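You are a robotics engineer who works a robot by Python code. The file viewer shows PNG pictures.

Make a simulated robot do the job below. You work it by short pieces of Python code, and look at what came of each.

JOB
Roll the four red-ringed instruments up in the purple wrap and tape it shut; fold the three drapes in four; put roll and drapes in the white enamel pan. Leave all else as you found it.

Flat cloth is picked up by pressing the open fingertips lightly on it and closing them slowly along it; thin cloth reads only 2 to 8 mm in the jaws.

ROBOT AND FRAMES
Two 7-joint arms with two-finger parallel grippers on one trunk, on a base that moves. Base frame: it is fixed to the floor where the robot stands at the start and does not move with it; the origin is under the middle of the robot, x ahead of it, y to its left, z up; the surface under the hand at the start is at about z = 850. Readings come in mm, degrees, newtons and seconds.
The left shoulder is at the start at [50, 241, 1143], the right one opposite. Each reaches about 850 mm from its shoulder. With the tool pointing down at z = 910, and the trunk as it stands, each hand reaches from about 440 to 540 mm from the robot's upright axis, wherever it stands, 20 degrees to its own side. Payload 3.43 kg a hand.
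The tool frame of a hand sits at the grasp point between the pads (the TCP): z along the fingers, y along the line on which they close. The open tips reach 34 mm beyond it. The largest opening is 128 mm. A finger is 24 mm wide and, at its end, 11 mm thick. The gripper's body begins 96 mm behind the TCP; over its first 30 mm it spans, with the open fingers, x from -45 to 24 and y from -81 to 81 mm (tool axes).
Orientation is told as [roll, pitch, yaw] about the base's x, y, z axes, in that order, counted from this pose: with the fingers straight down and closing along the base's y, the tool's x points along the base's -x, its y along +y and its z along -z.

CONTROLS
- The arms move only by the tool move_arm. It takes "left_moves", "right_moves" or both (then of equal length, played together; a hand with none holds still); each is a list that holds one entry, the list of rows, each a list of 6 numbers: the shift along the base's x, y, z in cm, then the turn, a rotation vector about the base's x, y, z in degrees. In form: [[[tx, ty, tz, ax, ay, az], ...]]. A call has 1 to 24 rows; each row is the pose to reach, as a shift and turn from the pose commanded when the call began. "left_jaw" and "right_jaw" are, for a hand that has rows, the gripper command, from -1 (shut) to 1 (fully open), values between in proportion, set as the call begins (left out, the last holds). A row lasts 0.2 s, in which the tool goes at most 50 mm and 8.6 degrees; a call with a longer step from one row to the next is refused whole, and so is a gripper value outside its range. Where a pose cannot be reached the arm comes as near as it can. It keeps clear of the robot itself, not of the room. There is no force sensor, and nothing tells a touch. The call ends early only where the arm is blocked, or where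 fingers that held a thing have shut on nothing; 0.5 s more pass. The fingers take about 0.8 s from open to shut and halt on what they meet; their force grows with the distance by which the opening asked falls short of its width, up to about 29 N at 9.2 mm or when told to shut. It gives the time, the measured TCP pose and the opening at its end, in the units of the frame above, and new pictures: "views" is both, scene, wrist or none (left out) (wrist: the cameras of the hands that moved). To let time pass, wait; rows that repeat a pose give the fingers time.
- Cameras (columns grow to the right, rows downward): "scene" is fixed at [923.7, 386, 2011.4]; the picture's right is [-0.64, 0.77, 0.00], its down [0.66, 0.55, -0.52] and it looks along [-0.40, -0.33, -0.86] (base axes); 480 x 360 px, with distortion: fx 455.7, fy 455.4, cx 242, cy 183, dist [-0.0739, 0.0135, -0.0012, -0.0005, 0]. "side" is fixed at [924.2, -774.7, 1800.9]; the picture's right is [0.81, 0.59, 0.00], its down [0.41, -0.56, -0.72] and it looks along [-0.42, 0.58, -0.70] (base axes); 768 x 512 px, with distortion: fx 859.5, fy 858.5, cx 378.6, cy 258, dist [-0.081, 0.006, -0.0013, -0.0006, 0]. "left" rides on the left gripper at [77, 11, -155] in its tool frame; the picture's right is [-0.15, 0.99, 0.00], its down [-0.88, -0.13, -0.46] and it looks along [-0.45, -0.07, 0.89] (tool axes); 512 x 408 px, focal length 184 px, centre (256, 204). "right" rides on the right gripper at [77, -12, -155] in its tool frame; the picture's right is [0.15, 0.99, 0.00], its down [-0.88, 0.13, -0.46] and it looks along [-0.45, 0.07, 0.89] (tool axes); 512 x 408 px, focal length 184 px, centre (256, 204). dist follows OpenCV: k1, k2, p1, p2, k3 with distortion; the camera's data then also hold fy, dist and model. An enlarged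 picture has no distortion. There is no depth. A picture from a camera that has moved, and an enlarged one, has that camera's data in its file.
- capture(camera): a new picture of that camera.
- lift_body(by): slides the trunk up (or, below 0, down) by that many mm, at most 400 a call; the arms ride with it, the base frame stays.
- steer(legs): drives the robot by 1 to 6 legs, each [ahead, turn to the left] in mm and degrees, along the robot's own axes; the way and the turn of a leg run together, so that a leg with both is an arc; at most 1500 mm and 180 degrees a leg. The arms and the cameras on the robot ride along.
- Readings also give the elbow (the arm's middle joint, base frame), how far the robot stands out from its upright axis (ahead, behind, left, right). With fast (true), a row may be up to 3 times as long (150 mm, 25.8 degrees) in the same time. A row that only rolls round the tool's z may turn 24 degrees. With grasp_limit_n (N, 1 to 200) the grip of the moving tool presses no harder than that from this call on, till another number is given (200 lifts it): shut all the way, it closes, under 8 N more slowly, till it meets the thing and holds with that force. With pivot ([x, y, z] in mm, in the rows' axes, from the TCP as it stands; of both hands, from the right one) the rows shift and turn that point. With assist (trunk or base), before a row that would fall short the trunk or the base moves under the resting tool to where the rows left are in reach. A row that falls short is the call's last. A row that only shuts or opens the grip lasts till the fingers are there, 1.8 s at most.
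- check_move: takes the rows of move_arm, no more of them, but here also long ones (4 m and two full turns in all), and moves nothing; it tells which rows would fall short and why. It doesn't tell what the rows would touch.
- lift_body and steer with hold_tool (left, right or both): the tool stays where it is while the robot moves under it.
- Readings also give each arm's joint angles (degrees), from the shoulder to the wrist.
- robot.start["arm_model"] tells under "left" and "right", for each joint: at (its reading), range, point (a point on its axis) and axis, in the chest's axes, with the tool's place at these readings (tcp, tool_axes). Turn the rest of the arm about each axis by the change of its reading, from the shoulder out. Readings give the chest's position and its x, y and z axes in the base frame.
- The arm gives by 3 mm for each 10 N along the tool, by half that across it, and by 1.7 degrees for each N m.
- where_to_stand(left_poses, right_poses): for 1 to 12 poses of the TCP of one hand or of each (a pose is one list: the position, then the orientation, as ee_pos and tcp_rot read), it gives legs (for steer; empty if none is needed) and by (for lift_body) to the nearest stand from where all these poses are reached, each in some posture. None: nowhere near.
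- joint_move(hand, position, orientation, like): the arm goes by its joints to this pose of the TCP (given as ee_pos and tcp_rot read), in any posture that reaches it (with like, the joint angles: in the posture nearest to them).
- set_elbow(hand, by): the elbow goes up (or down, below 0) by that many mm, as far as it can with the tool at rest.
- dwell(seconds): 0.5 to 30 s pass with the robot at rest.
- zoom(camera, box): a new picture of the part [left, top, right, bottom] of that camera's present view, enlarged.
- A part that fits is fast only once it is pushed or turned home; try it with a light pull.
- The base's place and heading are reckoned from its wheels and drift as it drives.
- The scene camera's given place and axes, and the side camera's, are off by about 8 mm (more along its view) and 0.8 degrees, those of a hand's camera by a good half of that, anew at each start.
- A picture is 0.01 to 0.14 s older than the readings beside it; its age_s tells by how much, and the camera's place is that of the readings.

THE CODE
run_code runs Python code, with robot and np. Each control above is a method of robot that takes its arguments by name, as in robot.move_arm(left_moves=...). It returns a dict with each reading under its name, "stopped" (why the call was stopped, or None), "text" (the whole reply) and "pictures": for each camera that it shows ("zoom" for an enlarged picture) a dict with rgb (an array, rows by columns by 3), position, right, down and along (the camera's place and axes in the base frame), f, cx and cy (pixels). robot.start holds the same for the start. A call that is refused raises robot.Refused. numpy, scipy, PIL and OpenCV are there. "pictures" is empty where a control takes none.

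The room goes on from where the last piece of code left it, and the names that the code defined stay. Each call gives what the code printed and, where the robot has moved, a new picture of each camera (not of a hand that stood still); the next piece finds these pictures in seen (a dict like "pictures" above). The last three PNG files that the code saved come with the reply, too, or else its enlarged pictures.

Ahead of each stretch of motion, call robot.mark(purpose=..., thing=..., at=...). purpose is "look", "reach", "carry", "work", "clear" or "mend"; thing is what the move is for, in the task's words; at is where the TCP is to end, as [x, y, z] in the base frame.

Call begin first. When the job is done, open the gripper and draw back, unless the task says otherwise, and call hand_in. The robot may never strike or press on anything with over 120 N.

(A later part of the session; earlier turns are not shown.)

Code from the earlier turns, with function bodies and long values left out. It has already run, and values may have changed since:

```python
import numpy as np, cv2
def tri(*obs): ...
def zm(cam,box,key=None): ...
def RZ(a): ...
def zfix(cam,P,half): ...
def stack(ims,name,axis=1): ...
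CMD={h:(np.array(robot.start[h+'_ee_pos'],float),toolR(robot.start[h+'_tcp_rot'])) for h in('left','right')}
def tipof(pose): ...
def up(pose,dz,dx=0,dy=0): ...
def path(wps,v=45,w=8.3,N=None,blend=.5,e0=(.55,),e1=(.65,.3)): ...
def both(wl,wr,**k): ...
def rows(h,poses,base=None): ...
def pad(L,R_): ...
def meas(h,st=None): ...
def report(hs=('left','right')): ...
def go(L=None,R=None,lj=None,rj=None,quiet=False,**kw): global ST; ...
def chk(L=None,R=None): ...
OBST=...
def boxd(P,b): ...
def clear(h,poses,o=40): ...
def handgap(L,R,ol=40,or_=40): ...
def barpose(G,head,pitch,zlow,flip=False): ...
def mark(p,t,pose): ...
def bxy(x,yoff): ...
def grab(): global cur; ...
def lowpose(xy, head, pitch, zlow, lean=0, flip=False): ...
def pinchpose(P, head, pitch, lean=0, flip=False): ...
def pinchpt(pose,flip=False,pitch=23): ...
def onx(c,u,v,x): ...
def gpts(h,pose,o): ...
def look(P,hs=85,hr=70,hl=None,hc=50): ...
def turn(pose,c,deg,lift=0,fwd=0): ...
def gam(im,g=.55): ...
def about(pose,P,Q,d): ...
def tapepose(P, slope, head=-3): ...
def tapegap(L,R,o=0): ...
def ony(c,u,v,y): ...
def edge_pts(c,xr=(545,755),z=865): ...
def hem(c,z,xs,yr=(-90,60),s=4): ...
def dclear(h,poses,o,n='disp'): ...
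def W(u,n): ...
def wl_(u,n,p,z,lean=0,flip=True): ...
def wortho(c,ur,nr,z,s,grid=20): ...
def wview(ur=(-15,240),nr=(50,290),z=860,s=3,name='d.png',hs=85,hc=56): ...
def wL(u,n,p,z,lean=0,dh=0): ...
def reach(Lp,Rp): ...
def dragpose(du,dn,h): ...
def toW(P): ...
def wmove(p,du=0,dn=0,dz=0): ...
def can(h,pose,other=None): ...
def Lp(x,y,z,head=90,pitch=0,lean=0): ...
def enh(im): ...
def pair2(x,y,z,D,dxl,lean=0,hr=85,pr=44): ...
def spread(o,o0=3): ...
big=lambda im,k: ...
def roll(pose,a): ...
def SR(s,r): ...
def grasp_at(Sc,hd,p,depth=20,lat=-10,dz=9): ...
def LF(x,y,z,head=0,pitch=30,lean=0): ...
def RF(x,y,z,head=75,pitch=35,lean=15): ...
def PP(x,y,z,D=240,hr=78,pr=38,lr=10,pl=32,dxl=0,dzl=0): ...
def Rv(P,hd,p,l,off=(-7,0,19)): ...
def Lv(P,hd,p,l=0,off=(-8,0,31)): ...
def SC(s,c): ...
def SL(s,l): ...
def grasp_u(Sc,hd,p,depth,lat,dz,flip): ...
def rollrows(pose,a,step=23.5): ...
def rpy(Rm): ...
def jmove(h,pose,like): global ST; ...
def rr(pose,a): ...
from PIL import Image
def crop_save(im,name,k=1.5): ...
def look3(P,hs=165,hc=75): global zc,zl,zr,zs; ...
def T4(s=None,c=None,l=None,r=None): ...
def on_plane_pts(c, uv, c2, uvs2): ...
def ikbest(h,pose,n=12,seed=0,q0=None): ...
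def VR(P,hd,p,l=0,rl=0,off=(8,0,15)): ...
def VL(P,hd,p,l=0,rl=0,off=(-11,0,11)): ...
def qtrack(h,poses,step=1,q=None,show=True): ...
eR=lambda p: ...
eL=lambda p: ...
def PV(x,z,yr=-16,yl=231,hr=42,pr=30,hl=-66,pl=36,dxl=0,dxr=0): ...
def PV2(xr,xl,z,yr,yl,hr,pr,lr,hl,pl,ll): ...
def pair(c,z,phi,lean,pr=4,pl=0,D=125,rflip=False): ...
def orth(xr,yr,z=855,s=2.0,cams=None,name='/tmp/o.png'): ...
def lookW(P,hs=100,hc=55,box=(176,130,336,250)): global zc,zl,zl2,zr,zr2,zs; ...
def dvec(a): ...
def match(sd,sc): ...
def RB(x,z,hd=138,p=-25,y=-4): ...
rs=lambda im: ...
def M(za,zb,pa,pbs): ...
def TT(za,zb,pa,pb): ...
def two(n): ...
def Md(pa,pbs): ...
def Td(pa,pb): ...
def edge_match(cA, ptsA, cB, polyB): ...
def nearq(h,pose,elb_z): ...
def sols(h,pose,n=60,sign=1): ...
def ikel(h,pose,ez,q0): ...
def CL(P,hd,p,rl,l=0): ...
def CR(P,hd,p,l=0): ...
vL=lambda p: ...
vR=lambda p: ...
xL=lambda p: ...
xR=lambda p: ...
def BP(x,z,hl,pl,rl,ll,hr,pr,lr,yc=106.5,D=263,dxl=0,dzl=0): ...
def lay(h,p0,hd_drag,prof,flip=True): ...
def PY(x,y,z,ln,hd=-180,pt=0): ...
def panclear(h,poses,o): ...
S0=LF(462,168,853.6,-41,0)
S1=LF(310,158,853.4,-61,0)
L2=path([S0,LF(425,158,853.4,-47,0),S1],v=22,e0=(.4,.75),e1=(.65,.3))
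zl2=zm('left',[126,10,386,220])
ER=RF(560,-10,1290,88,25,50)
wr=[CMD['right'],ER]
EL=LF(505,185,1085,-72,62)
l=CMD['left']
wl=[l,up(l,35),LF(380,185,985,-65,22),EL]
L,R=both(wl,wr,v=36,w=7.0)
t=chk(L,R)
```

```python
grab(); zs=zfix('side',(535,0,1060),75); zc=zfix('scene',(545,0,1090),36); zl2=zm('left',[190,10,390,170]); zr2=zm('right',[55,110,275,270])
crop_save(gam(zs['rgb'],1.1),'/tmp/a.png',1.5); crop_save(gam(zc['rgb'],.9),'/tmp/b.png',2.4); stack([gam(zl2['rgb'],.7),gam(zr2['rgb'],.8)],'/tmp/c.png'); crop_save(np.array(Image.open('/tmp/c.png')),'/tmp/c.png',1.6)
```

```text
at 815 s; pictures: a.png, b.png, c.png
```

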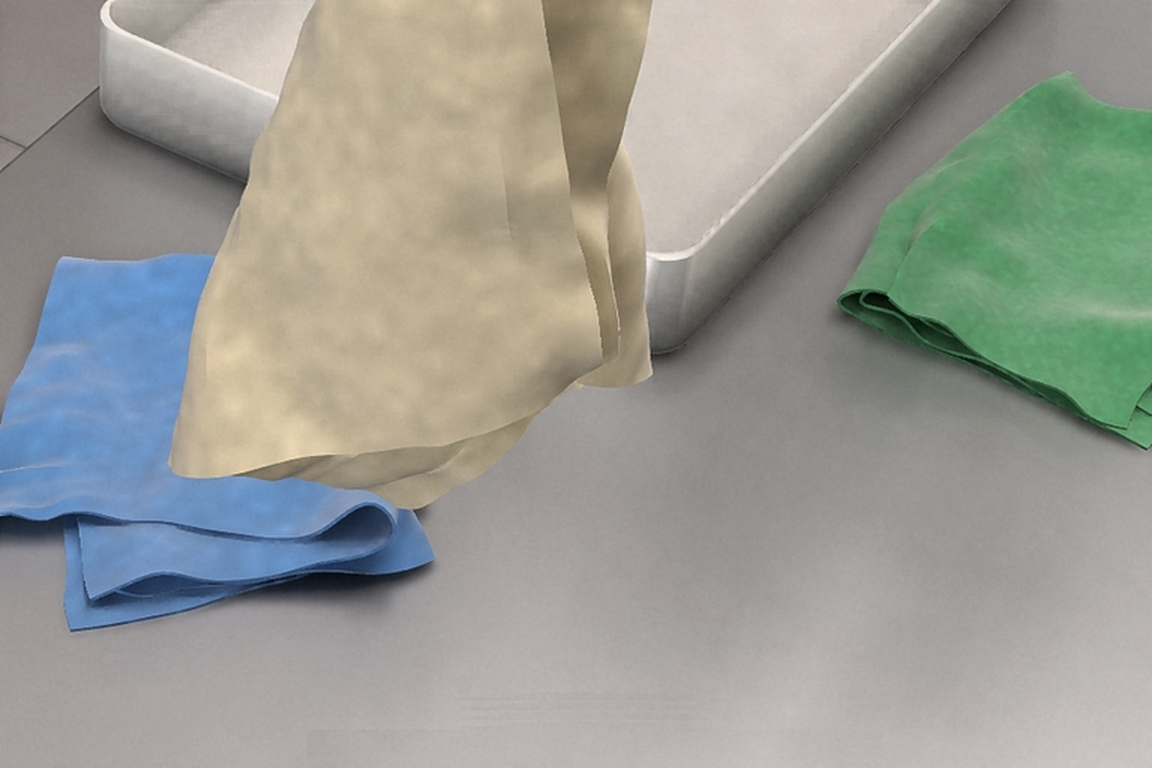

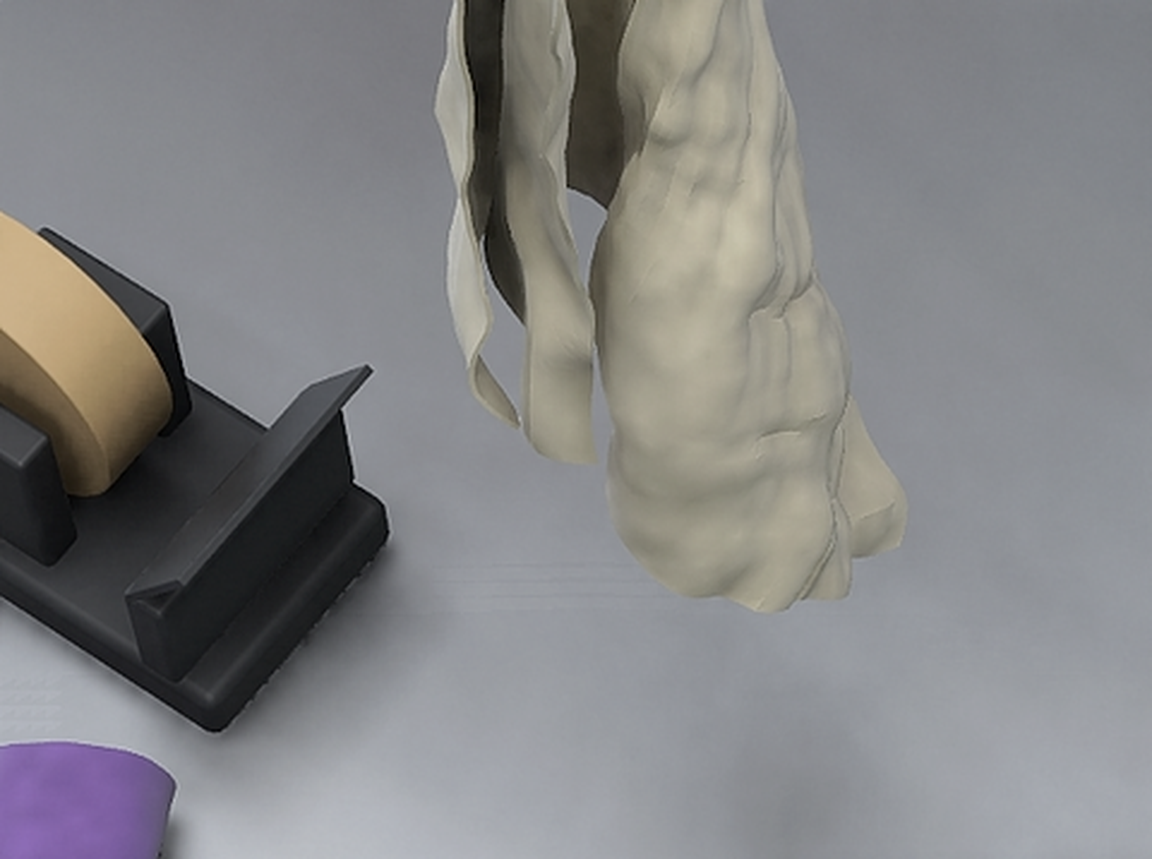

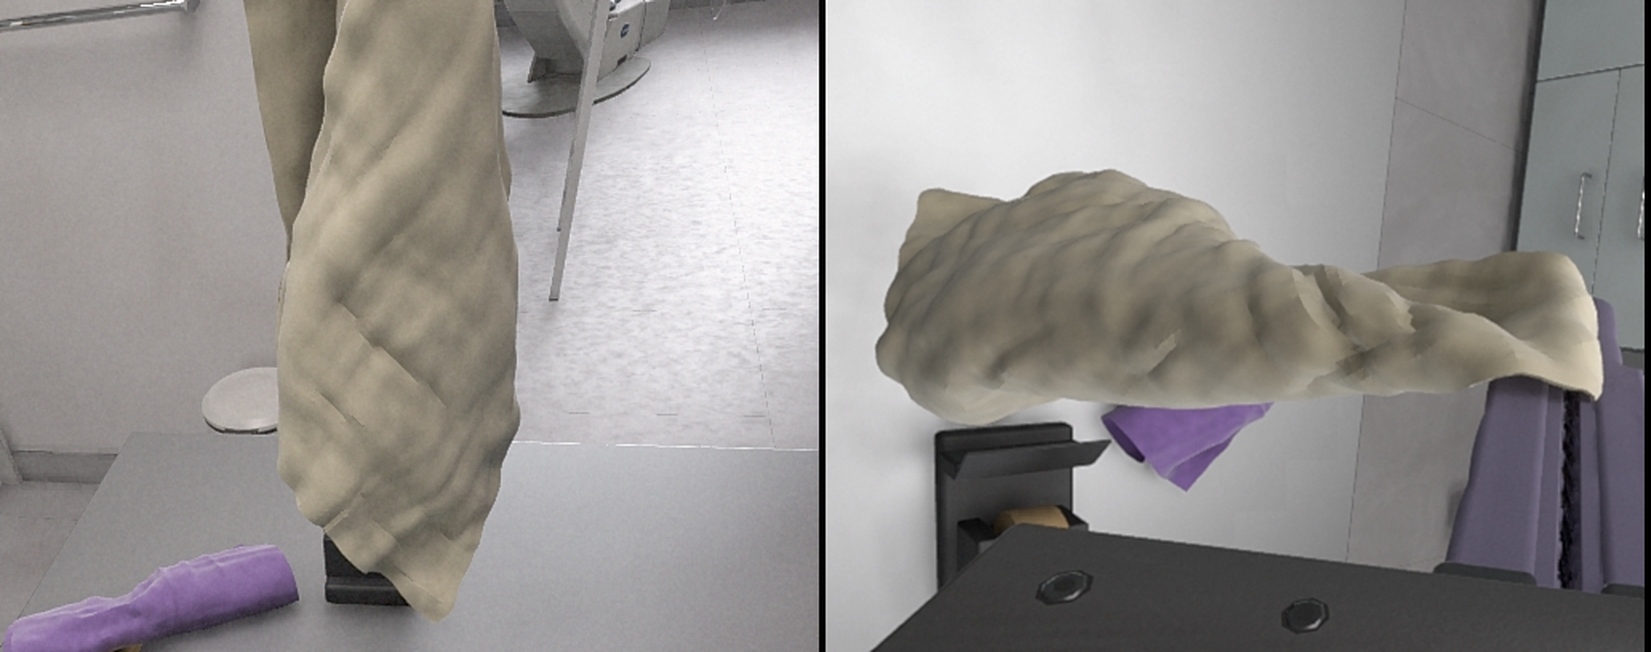

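```python
r=CMD['right']; print('f',r[1][:,2].round(2),'u',r[1][:,0].round(2))
for a in (-80,-120,-160):
    p=roll(RF(535,15,1320,95,68,0),a); print(a,'f',p[1][:,2].round(2),'u',p[1][:,0].round(2))
wr=[r,roll(RF(548,0,1305,62,62,0),-115),roll(RF(535,15,1320,92,70,0),-165)]
R=path(wr,v=30,w=8)
t=chk(None,R); qtrack('right',R,3); handgap([CMD['left']],R,52,5)
print([j['range'] for j in robot.start['arm_model']['right']['joints']] if 'joints' in robot.start['arm_model']['right'] else robot.start['arm_model']['right'].keys())
```

```text
f [ 0.71  0.4  -0.58] u [-0.29  0.92  0.27]
-80 f [-0.08  0.92 -0.37] u [0.98 0.15 0.16]
-120 f [-0.08  0.92 -0.37] u [ 0.88 -0.11 -0.46]
-160 f [-0.08  0.92 -0.37] u [ 0.37 -0.32 -0.87]
chk 29 every row is in reach
   [112, 31, -74, 103, -104, 74, -18] 0.0 0.0 [303.0, -386.0, 1336.0]
   [111, 30, -72, 98, -97, 78, -2] 0.0 0.0 [308.0, -378.0, 1336.0]
   [110, 29, -69, 93, -92, 79, 15] 0.1 0.1 [311.0, -374.0, 1332.0]
   [108, 29, -67, 89, -86, 79, 32] 0.0 0.0 [313.0, -376.0, 1324.0]
   [106, 30, -65, 88, -82, 77, 50] 0.0 0.0 [314.0, -383.0, 1313.0]
   [103, 33, -63, 88, -79, 73, 69] 0.0 0.0 [311.0, -394.0, 1299.0]
   [100, 36, -63, 91, -77, 67, 90] 0.0 0.0 [306.0, -408.0, 1285.0]
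   [98, 37, -62, 91, -73, 63, 108] 0.0 0.0 [303.0, -415.0, 1275.0]
   [96, 34, -59, 81, -61, 67, 115] 0.0 0.0 [314.0, -401.0, 1265.0]
   [93, 29, -57, 70, -50, 74, 119] 0.0 0.0 [327.0, -379.0, 1255.0]
   [93, 29, -57, 68, -48, 74, 119] 0.0 0.0 [329.0, -376.0, 1254.0]
handgap (np.float64(261.3), 9, 'fing', 'fing')
dict_keys(['at', 'range', 'point', 'axis', 'slides', 'tcp', 'tool_axes'])
at 815 s; pictures: scene, side
```

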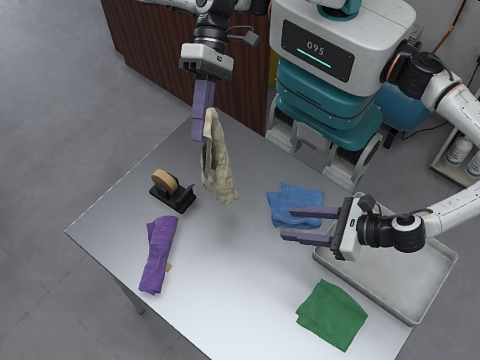

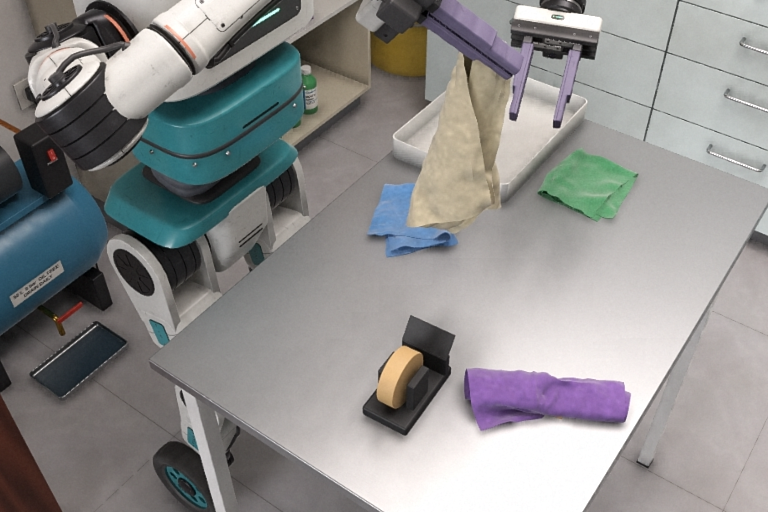

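```python
print(robot.start['arm_model']['right']['range'])
wr=[r,roll(RF(548,0,1305,62,62,0),115),roll(RF(535,15,1320,92,70,0),165)]
R=path(wr,v=30,w=8)
t=chk(None,R); q=qtrack('right',R,3); handgap([CMD['left']],R,52,5)
if 'every row' in t and q[6]>-160:
    mark('work','beige drape',R[-1])
    go(None,R); robot.dwell(seconds=1.2)
    look3((530,10,1080),160,75)
```

```text
[[-66.0, 170.0], [-23.0, 147.0], [-147.0, 147.0], [2.0, 144.0], [-164.0, 164.0], [-115.0, 115.0], [-172.0, 172.0]]
chk 19 right hand would fall short: row 16, 17, 18, 19 (row 16: joint 7 at its end (1 is at the shoulder); short by 3.0 mm and 8.0 degrees; another posture of the arm reaches the last pose; with assist the robot looks for a place from which the rows are in reach)
   [111, 33, -74, 105, -105, 71, -26] 0.0 0.0 [300.0, -394.0, 1331.0]
   [107, 39, -72, 106, -100, 61, -54] 0.0 0.0 [291.0, -420.0, 1309.0]
   [102, 41, -69, 103, -88, 55, -88] 0.0 0.0 [287.0, -432.0, 1289.0]
   [97, 41, -63, 97, -76, 54, -124] 0.0 0.0 [293.0, -431.0, 1266.0]
   [91, 37, -56, 89, -65, 60, -158] 0.0 0.0 [306.0, -416.0, 1244.0]
   [60, -3, 12, 83, -112, 110, -169] 103.1 27.4 [327.0, -227.0, 1090.0]
   [55, -5, 14, 80, -109, 112, -169] 133.1 46.2 [316.0, -217.0, 1070.0]
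   [55, -5, 14, 80, -109, 112, -169] 133.1 46.2 [316.0, -217.0, 1070.0]
handgap (np.float64(261.9), 0, 'fing', 'fing')
at 815 s; pictures: scene, side
```

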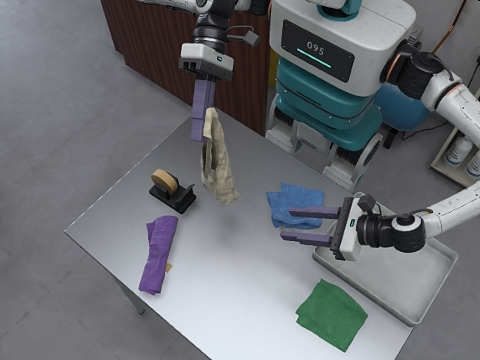

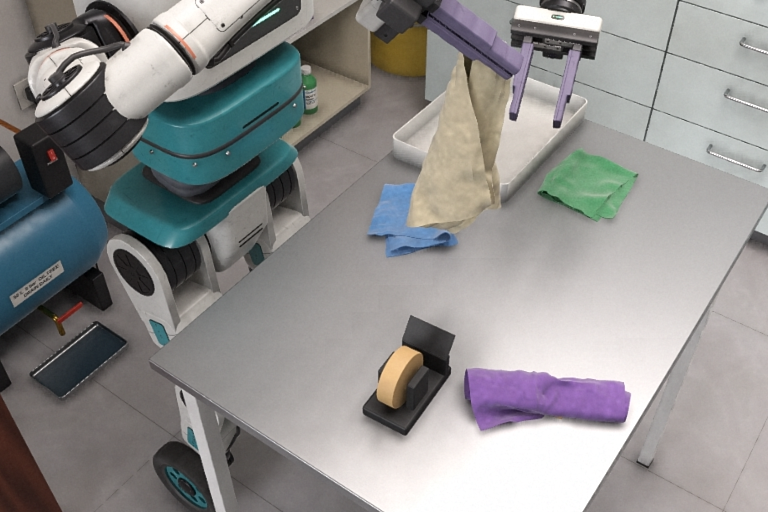

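```python
wr=[r,roll(RF(550,0,1305,52,64,0),105),roll(RF(545,15,1320,70,72,0),140)]
R=path(wr,v=30,w=8)
t=chk(None,R); q=qtrack('right',R,3); handgap([CMD['left']],R,52,5)
if 'every row' in t and q[6]>-164:
    mark('work','beige drape',R[-1])
    go(None,R); robot.dwell(seconds=1.2)
    look3((530,10,1080),160,75)
```

```text
chk 14 every row is in reach
   [111, 33, -74, 105, -105, 71, -26] 0.0 0.0 [300.0, -394.0, 1332.0]
   [107, 39, -72, 108, -102, 61, -52] 0.0 0.0 [290.0, -421.0, 1310.0]
   [103, 42, -70, 106, -93, 52, -84] 0.0 0.0 [284.0, -436.0, 1290.0]
   [97, 43, -65, 102, -81, 48, -119] 0.0 0.0 [287.0, -439.0, 1267.0]
   [92, 40, -59, 95, -70, 51, -152] 0.0 0.0 [297.0, -428.0, 1246.0]
   [91, 40, -59, 95, -69, 52, -155] 0.1 0.0 [299.0, -426.0, 1244.0]
handgap (np.float64(261.9), 0, 'fing', 'fing')
t 817.6 rows 14 chest z 1230.4
  right tip [ 544.3   14.8 1320.7] err [-0.7 -0.2  0.6] 0.3 open 1.9 q [90, 40, -58, 95, -70, 52, -154]
at 820 s; pictures: scene, right, side, a.png, b.png, c.png
```

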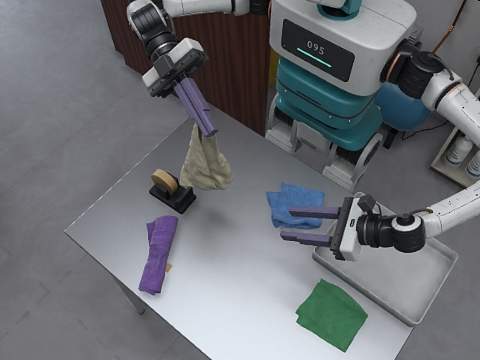

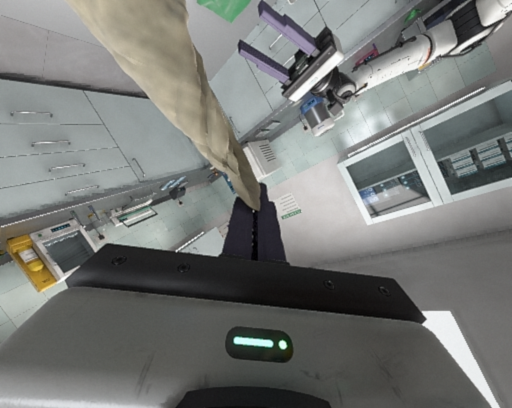

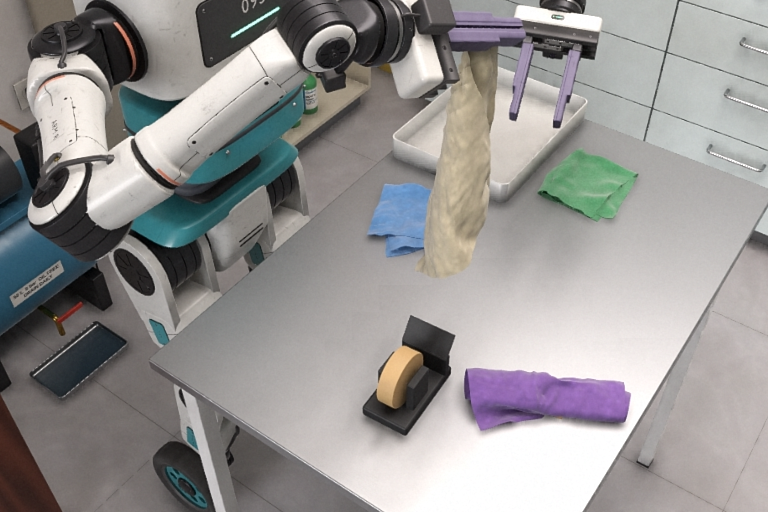

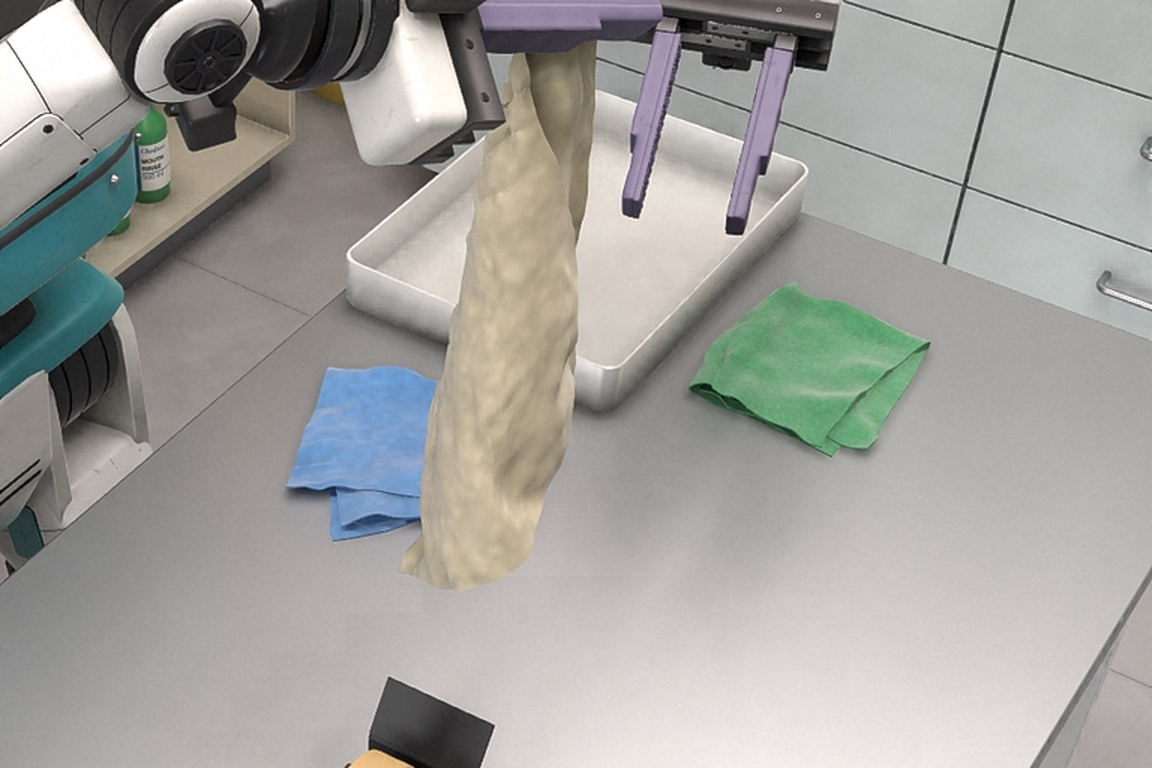

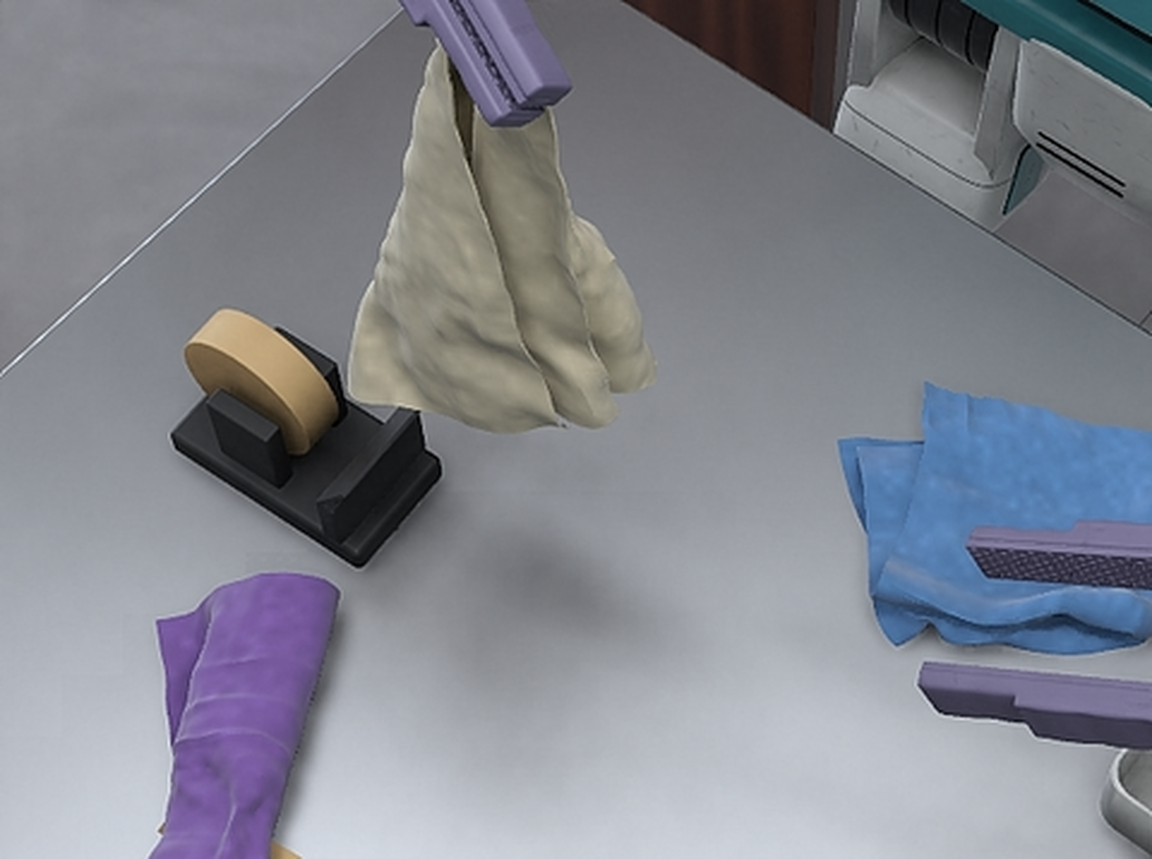

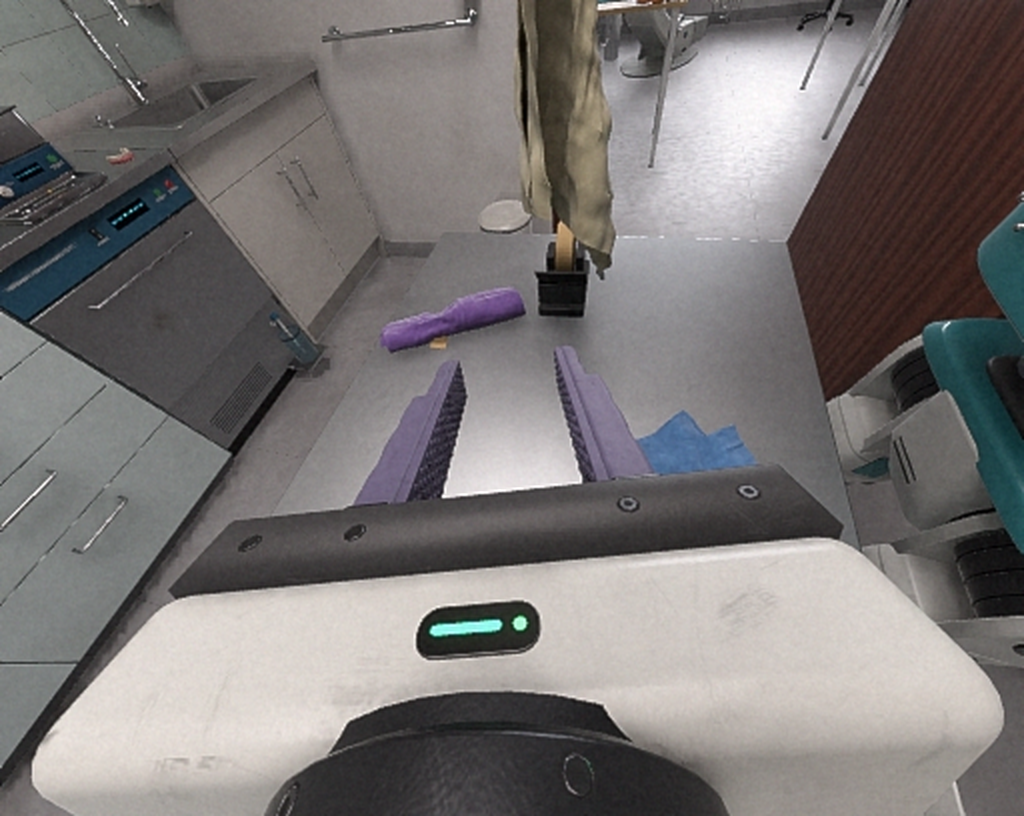

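```python
zc=zfix('scene',(540,10,1080),32); zl2=zm('left',[215,20,355,150]); 
crop_save(gam(zc['rgb'],.9),'/tmp/b.png',2.4); crop_save(gam(zl2['rgb'],.6),'/tmp/c.png',2.2)
print(zc['rgb'].shape,zl2['rgb'].shape)
```

```text
(358, 480, 3) (408, 512, 3)
at 820 s; pictures: b.png, c.png
```

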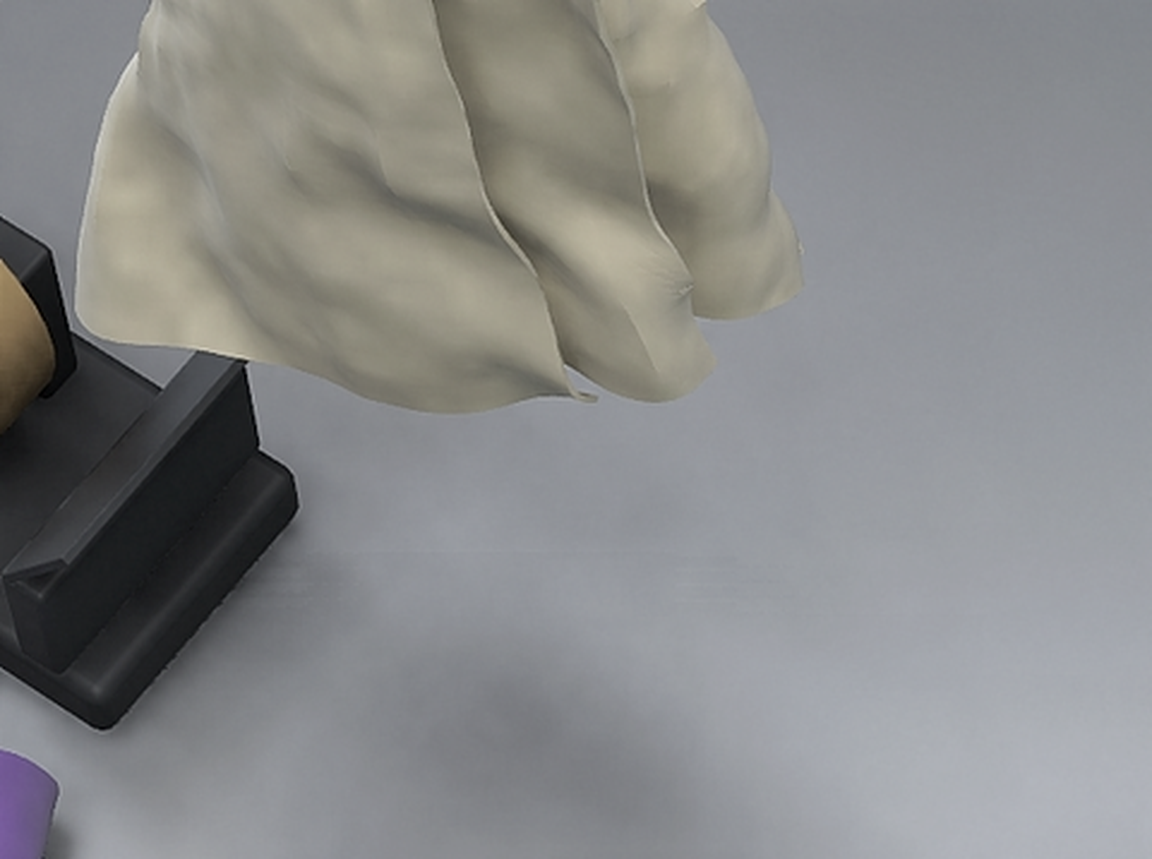

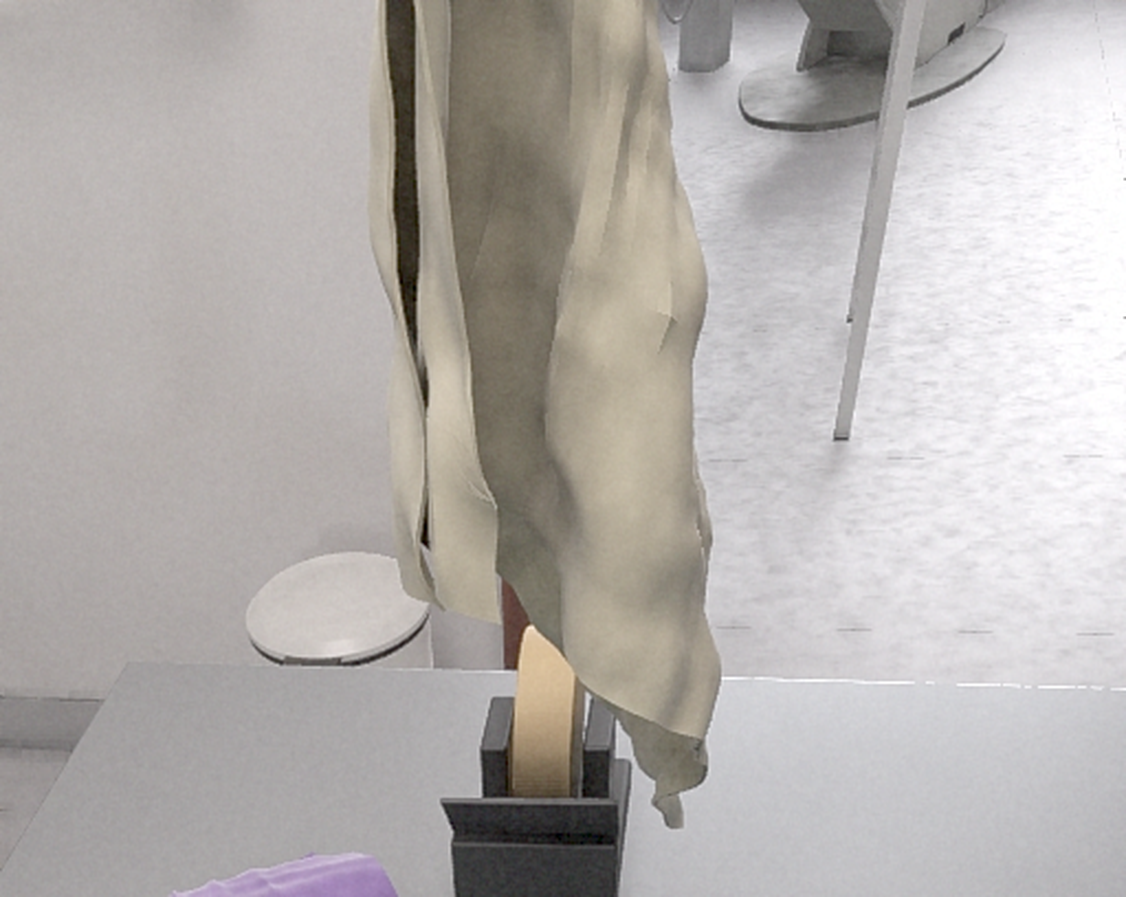

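```python
def CLt(c,l): return tri((zc,c[0]/2.4,c[1]/2.4),(zl2,l[0]/2.2,l[1]/2.2))
print('c2',CLt((715,368),(502,622))); print('c1',CLt((597,399),(445,610))); print('kink2',CLt((692,288),(495,503)))
sc=lambda pts:[(a/2.4,b/2.4) for a,b in pts]; sl=lambda pts:[(a/2.2,b/2.2) for a,b in pts]
print('edge2'); edge_match(zc,sc([(697,325),(665,235),(640,165),(620,70),(597,10)]),zl2,sl([(502,622),(497,560),(495,503),(478,450),(468,340),(450,220),(435,130),(420,40),(415,0)]))
print('edge1'); edge_match(zc,sc([(570,385),(555,335),(535,270),(485,190),(462,90),(437,10)]),zl2,sl([(445,610),(425,570),(423,470),(412,350),(395,260),(387,120),(385,0)]))
print('bottom2'); edge_match(zc,sc([(700,388),(670,402),(630,397),(590,378)]),zl2,sl([(502,622),(470,616),(445,608),(435,570),(428,545)]))
print('bottom1'); edge_match(zc,sc([(560,396),(510,405),(450,413),(400,405)]),zl2,sl([(445,610),(425,600),(405,592),(398,560),(392,500)]))
print('lobe'); edge_match(zc,sc([(803,285),(770,308),(730,319),(700,317)]),zl2,sl([(700,740),(660,725),(620,705),(580,680),(560,655)]))
```

```text
c2 (array([ 513.9,   18.4, 1081. ]), array([0.4, 0.4]))
c1 (array([ 530.5,    4.7, 1076.6]), array([0., 0.]))
kink2 (array([ 515. ,   15. , 1105.8]), array([0.3, 0.3]))
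edge2
[290. 135.] [([514.7, 15.3, 1092.5], 0.1), ([514.8, 15.4, 1093.0], 0.1)] min 0.1
[277.  98.] [([518.8, 12.9, 1125.3], 0.0), ([518.8, 12.9, 1125.3], 0.0)] min 0.0
[267.  69.] [([521.3, 10.6, 1148.7], 0.0), ([521.3, 10.6, 1148.7], 0.0)] min 0.0
[258.  29.] [([525.4, 11.5, 1183.3], 0.0), ([525.5, 11.6, 1183.7], 0.0)] min 0.0
[249.   4.] [] min 3.5
edge1
[238. 160.] [([535.0, 2.9, 1085.4], 0.1), ([535.1, 3.0, 1086.2], 0.1)] min 0.1
[231. 140.] [([534.8, 0.2, 1099.8], 0.0), ([534.8, 0.2, 1099.8], 0.0)] min 0.0
[223. 112.] [([535.1, -2.8, 1118.9], 0.0), ([535.1, -2.8, 1118.9], 0.0)] min 0.0
[202.  79.] [([538.9, -8.9, 1143.5], 0.0), ([538.9, -8.9, 1143.5], 0.0)] min 0.0
[192.  38.] [([538.3, -12.3, 1170.1], 0.1), ([538.4, -12.1, 1170.7], 0.1)] min 0.1
[182.   4.] [] min 2.3
bottom2
[292. 162.] [([520.4, 20.3, 1083.7], 0.0), ([526.9, 26.3, 1098.9], 0.0)] min 0.0
[279. 168.] [([526.0, 18.2, 1084.1], 0.0), ([527.1, 19.2, 1086.8], 0.0)] min 0.0
[262. 165.] [([527.6, 10.2, 1079.5], 0.0), ([529.1, 11.6, 1083.0], 0.0)] min 0.0
[246. 158.] [([525.9, -1.0, 1072.0], 0.0), ([532.2, 5.2, 1086.9], 0.0)] min 0.0
bottom1
[233. 165.] [([532.4, -2.5, 1072.6], 0.0), ([540.7, 5.9, 1092.6], 0.0)] min 0.0
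[212. 169.] [([539.0, -8.6, 1071.8], 0.0), ([543.5, -3.9, 1082.9], 0.0)] min 0.0
[188. 172.] [([545.8, -17.1, 1069.0], 0.0), ([546.4, -16.4, 1070.5], 0.0)] min 0.0
[167. 169.] [([547.7, -27.8, 1062.8], 0.0), ([549.3, -26.0, 1066.9], 0.0)] min 0.0
lobe
[335. 119.] [([476.6, 7.4, 1048.9], 0.0), ([476.6, 7.4, 1048.9], 0.0)] min 0.0
[321. 128.] [([486.7, 8.0, 1054.4], 0.0), ([486.7, 8.0, 1054.4], 0.0)] min 0.0
[304. 133.] [([494.1, 4.7, 1056.9], 0.0), ([494.4, 4.9, 1057.3], 0.0)] min 0.0
[292. 132.] [([496.0, -1.0, 1054.0], 0.0), ([496.2, -0.8, 1054.5], 0.0)] min 0.0
at 820 s; pictures: none, as the robot has not moved
```

```python
hd=-70; d=np.array([np.cos(np.radians(hd)),np.sin(np.radians(hd))]); n=np.array([-d[1],d[0]])
c=d*175+n*493
G=LF(c[0],c[1],1088.5,hd,68); print(tipof(G))
pre=up(G,4,*(-45*d))
L=path([CMD['left'],pre,G],v=28,e1=(.6,.35,.15))
t=chk(L); qtrack('left',L,100); handgap(L,[CMD['right']],28,5)
if 'every row' in t:
    mark('reach','beige drape corner',G)
    go(L,lj=28)
    lookW((520,12,1090),50,30,box=(206,140,306,230))
    crop_save(gam(zl2['rgb'],.6),'/tmp/c.png',2)
```

```text
[ 523.12198713    4.16972202 1088.5       ]
chk 9 every row is in reach
   [97, 72, -102, 103, -33, 45, -69] 0.0 0.0 [162.0, 531.0, 1239.0]
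   [98, 51, -107, 108, -38, 17, -55] 0.0 0.0 [257.0, 472.0, 1251.0]
handgap (np.float64(129.9), 8, 'cam', 'fing')
t 822.2 rows 9 chest z 1230.8
  left tip [ 523.     3.8 1087.8] err [ 0.1 -0.4 -0.5] 0.5 open 27.8 q [98, 51, -107, 108, -38, 17, -55]
at 823 s; pictures: scene, left, side, a.png, b.png, c.png
```

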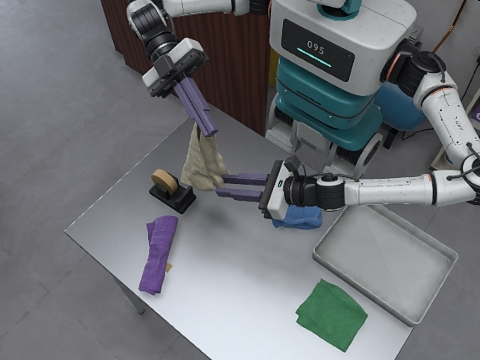

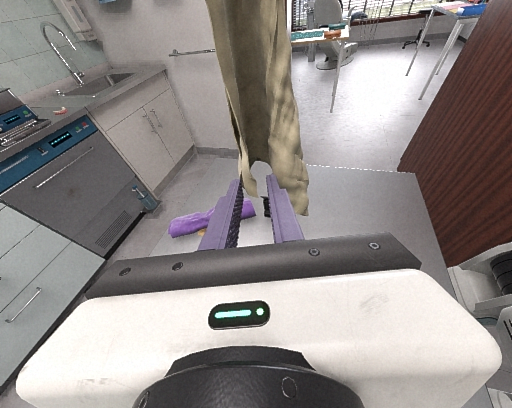

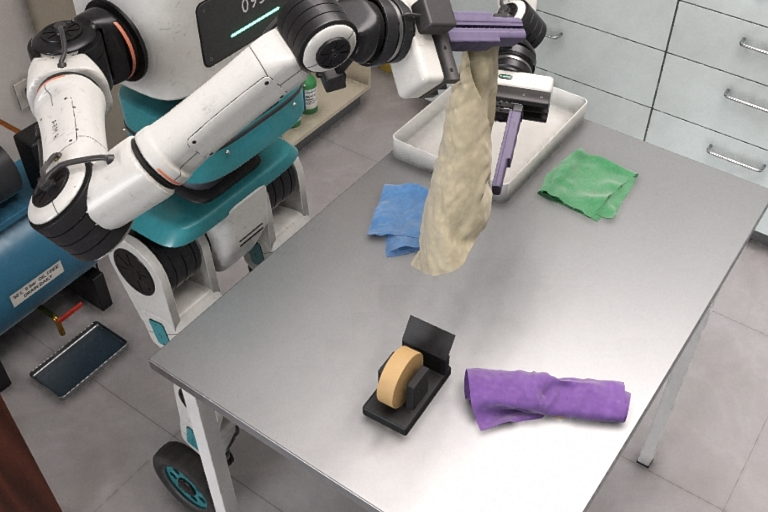

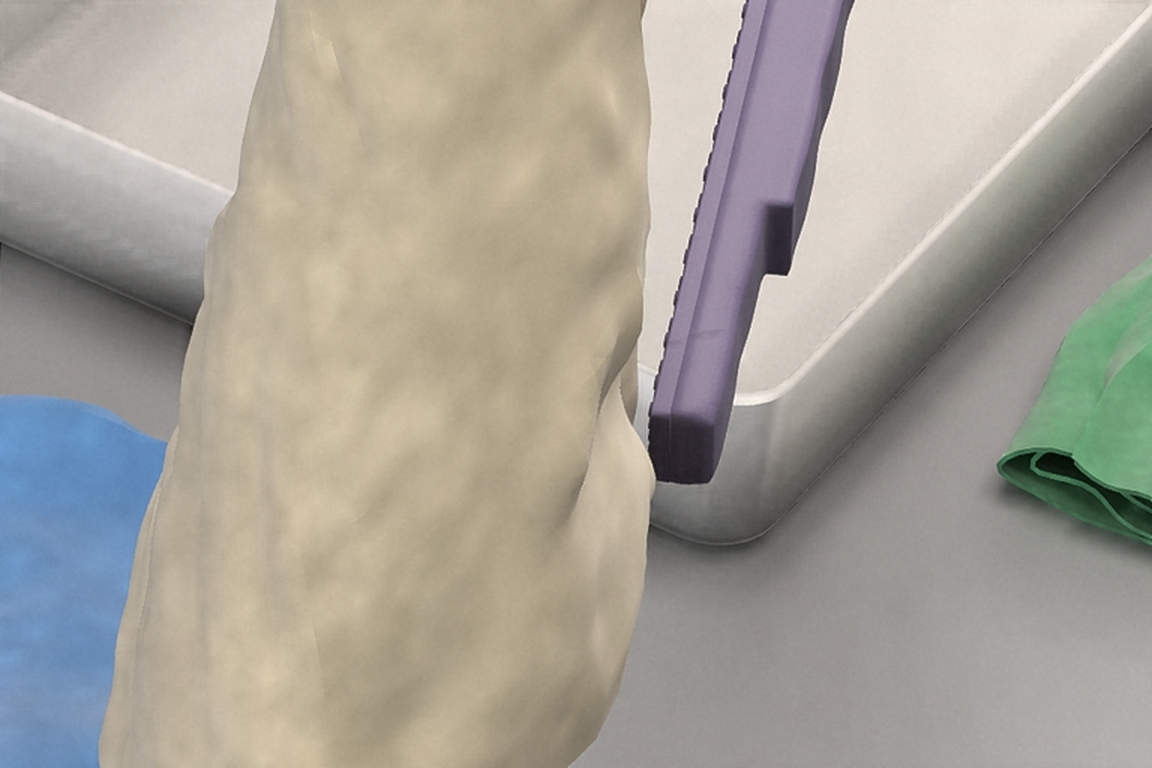

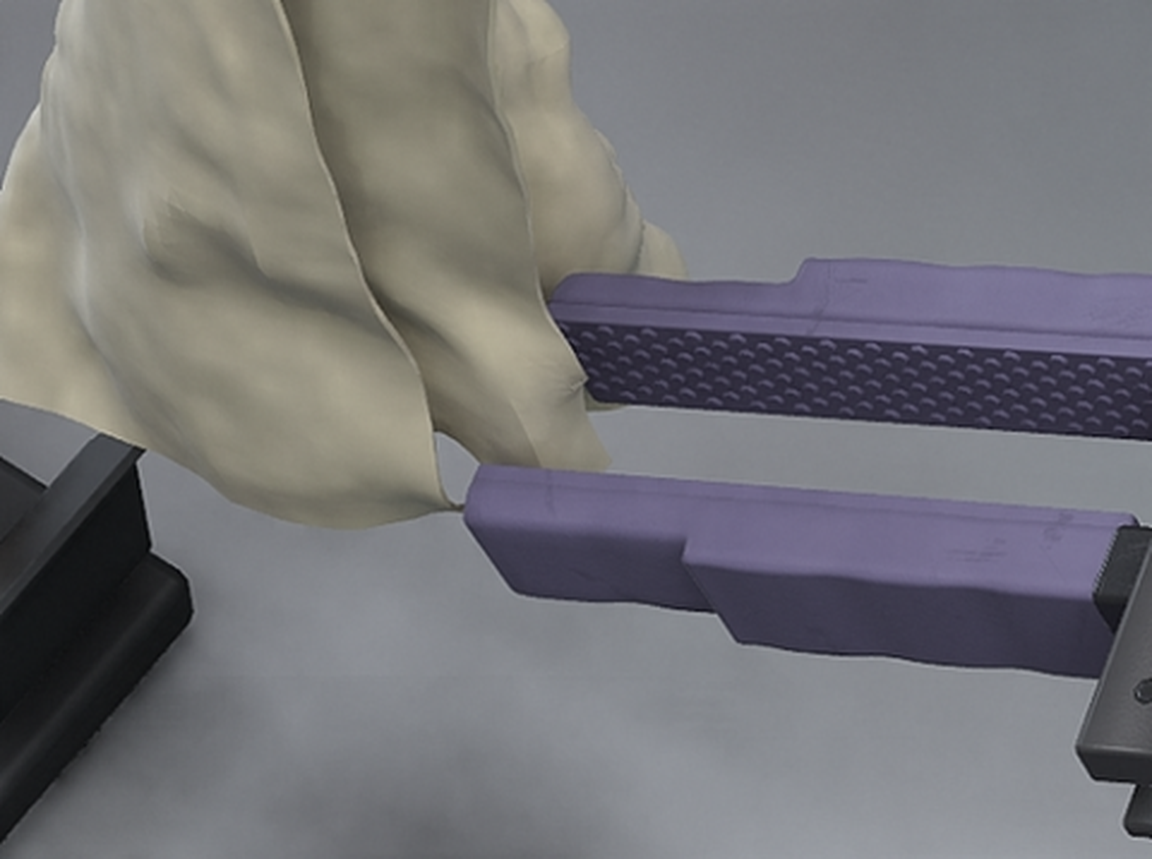

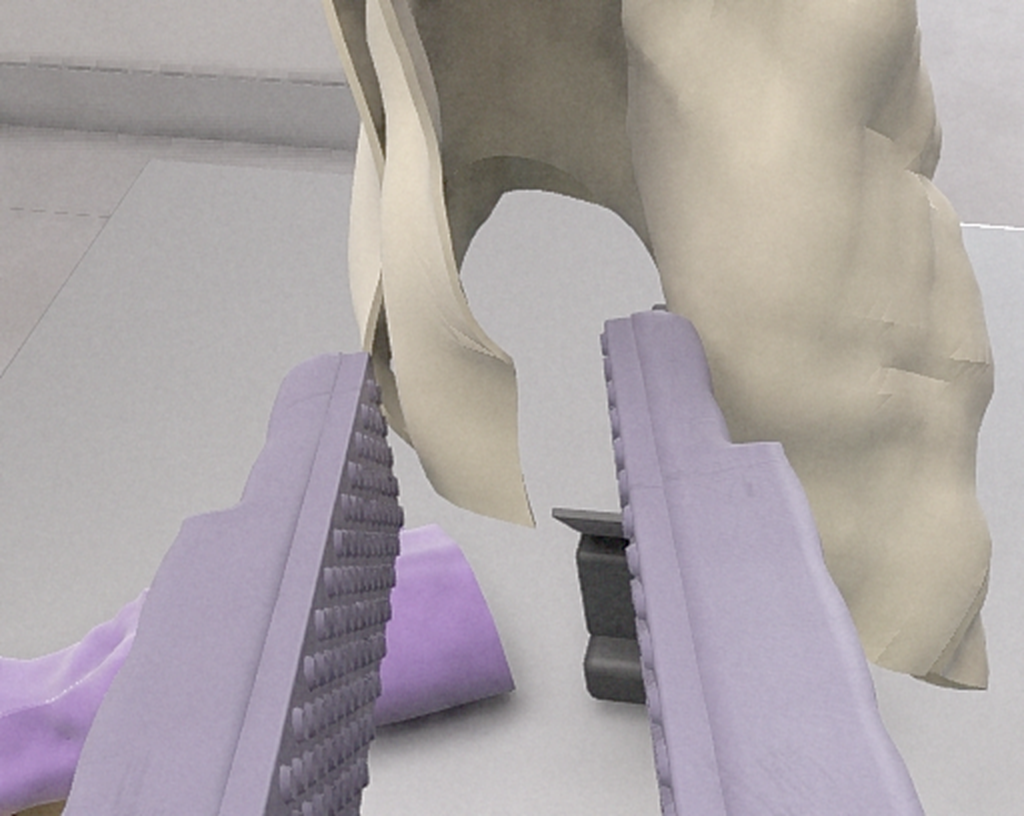

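```python
grab(); zc=zfix('scene',(520,12,1090),30); zl2=zm('left',[206,140,306,230])
m=meas('left')
def CL2(c,l):
    P,e=tri((zc,c[0]/2.4,c[1]/2.4),(zl2,l[0]/2,l[1]/2)); return P,e,(m[1].T@(P-m[0])).round(1)
print(CL2((610,465),(533,526))); print(CL2((583,385),(513,362))); print(CL2((462,510),(410,445)))
crop_save(gam(zc['rgb'],.9),'/tmp/b.png',2.4); crop_save(gam(zl2['rgb'],.6),'/tmp/c.png',2)
```

```text
(array([ 518. ,   15.2, 1084.1]), array([1.3, 1.3]), array([-8.1,  0.9, 23.9]))
(array([ 518.7,   11.1, 1106.6]), array([1.4, 1.4]), array([14.2,  1.6, 19.2]))
(array([5.3890e+02, 1.0000e+00, 1.0811e+03]), array([0.7, 0.7]), array([ -3.2, -14. ,  43.9]))
at 823 s; pictures: b.png, c.png
```

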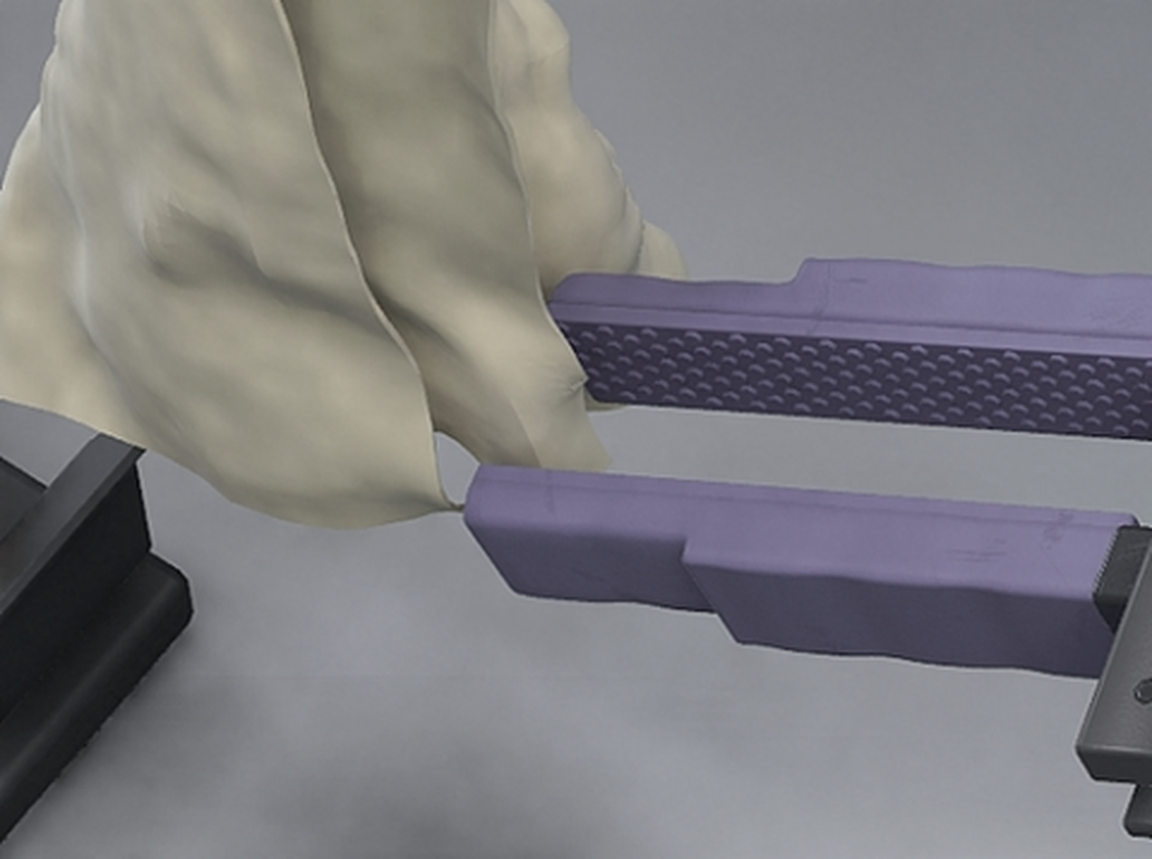

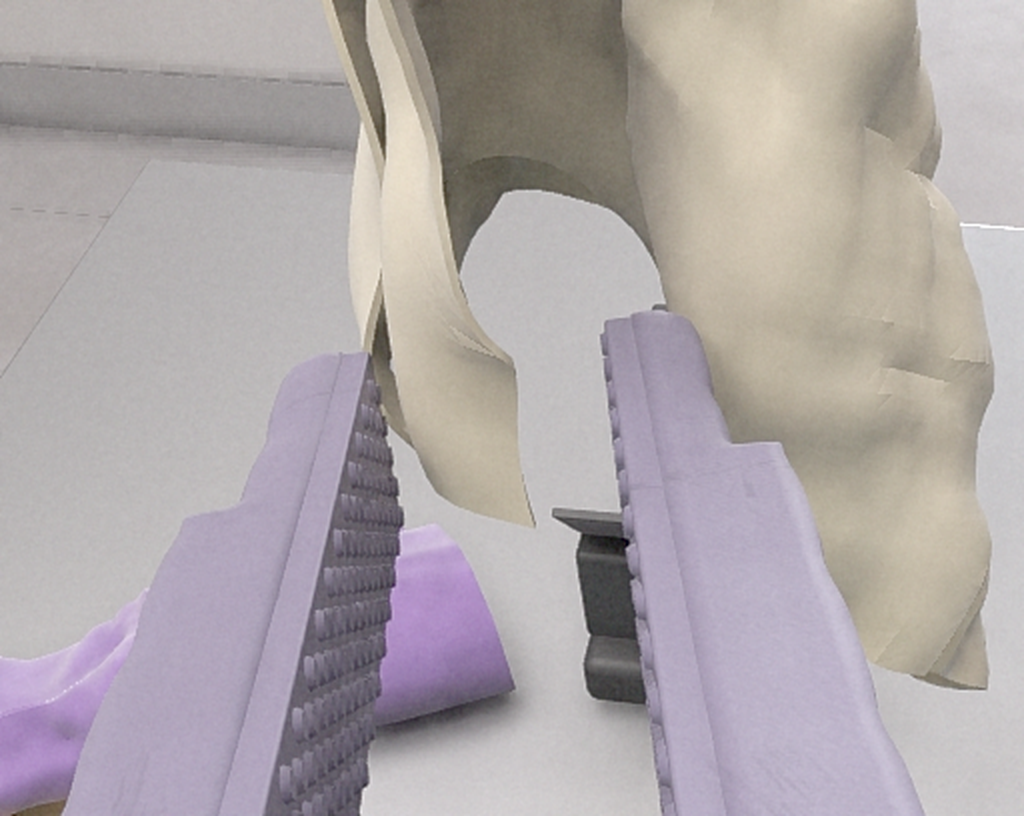

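```python
G2=up(G,-1,*(6.5*d+1.5*n))
go([G2],lj=24)
go(lj=0,grasp_limit_n=18)
lookW((520,12,1090),50,30,box=(206,140,306,230))
crop_save(gam(zl2['rgb'],.6),'/tmp/c.png',2)
```

```text
t 823.8 rows 1 chest z 1232.3
  left tip [ 526.8   -1.5 1087.2] err [ 0.2  0.  -0.2] 0.4 open 23.7 q [98, 50, -108, 107, -35, 16, -58]
t 825.2 rows 1 chest z 1232.3
  left tip [ 526.8   -1.5 1087.4] err [ 0.2  0.  -0. ] 0.4 open 10.4 q [98, 50, -108, 107, -35, 16, -57]
at 826 s; pictures: scene, left, side, a.png, b.png, c.png
```

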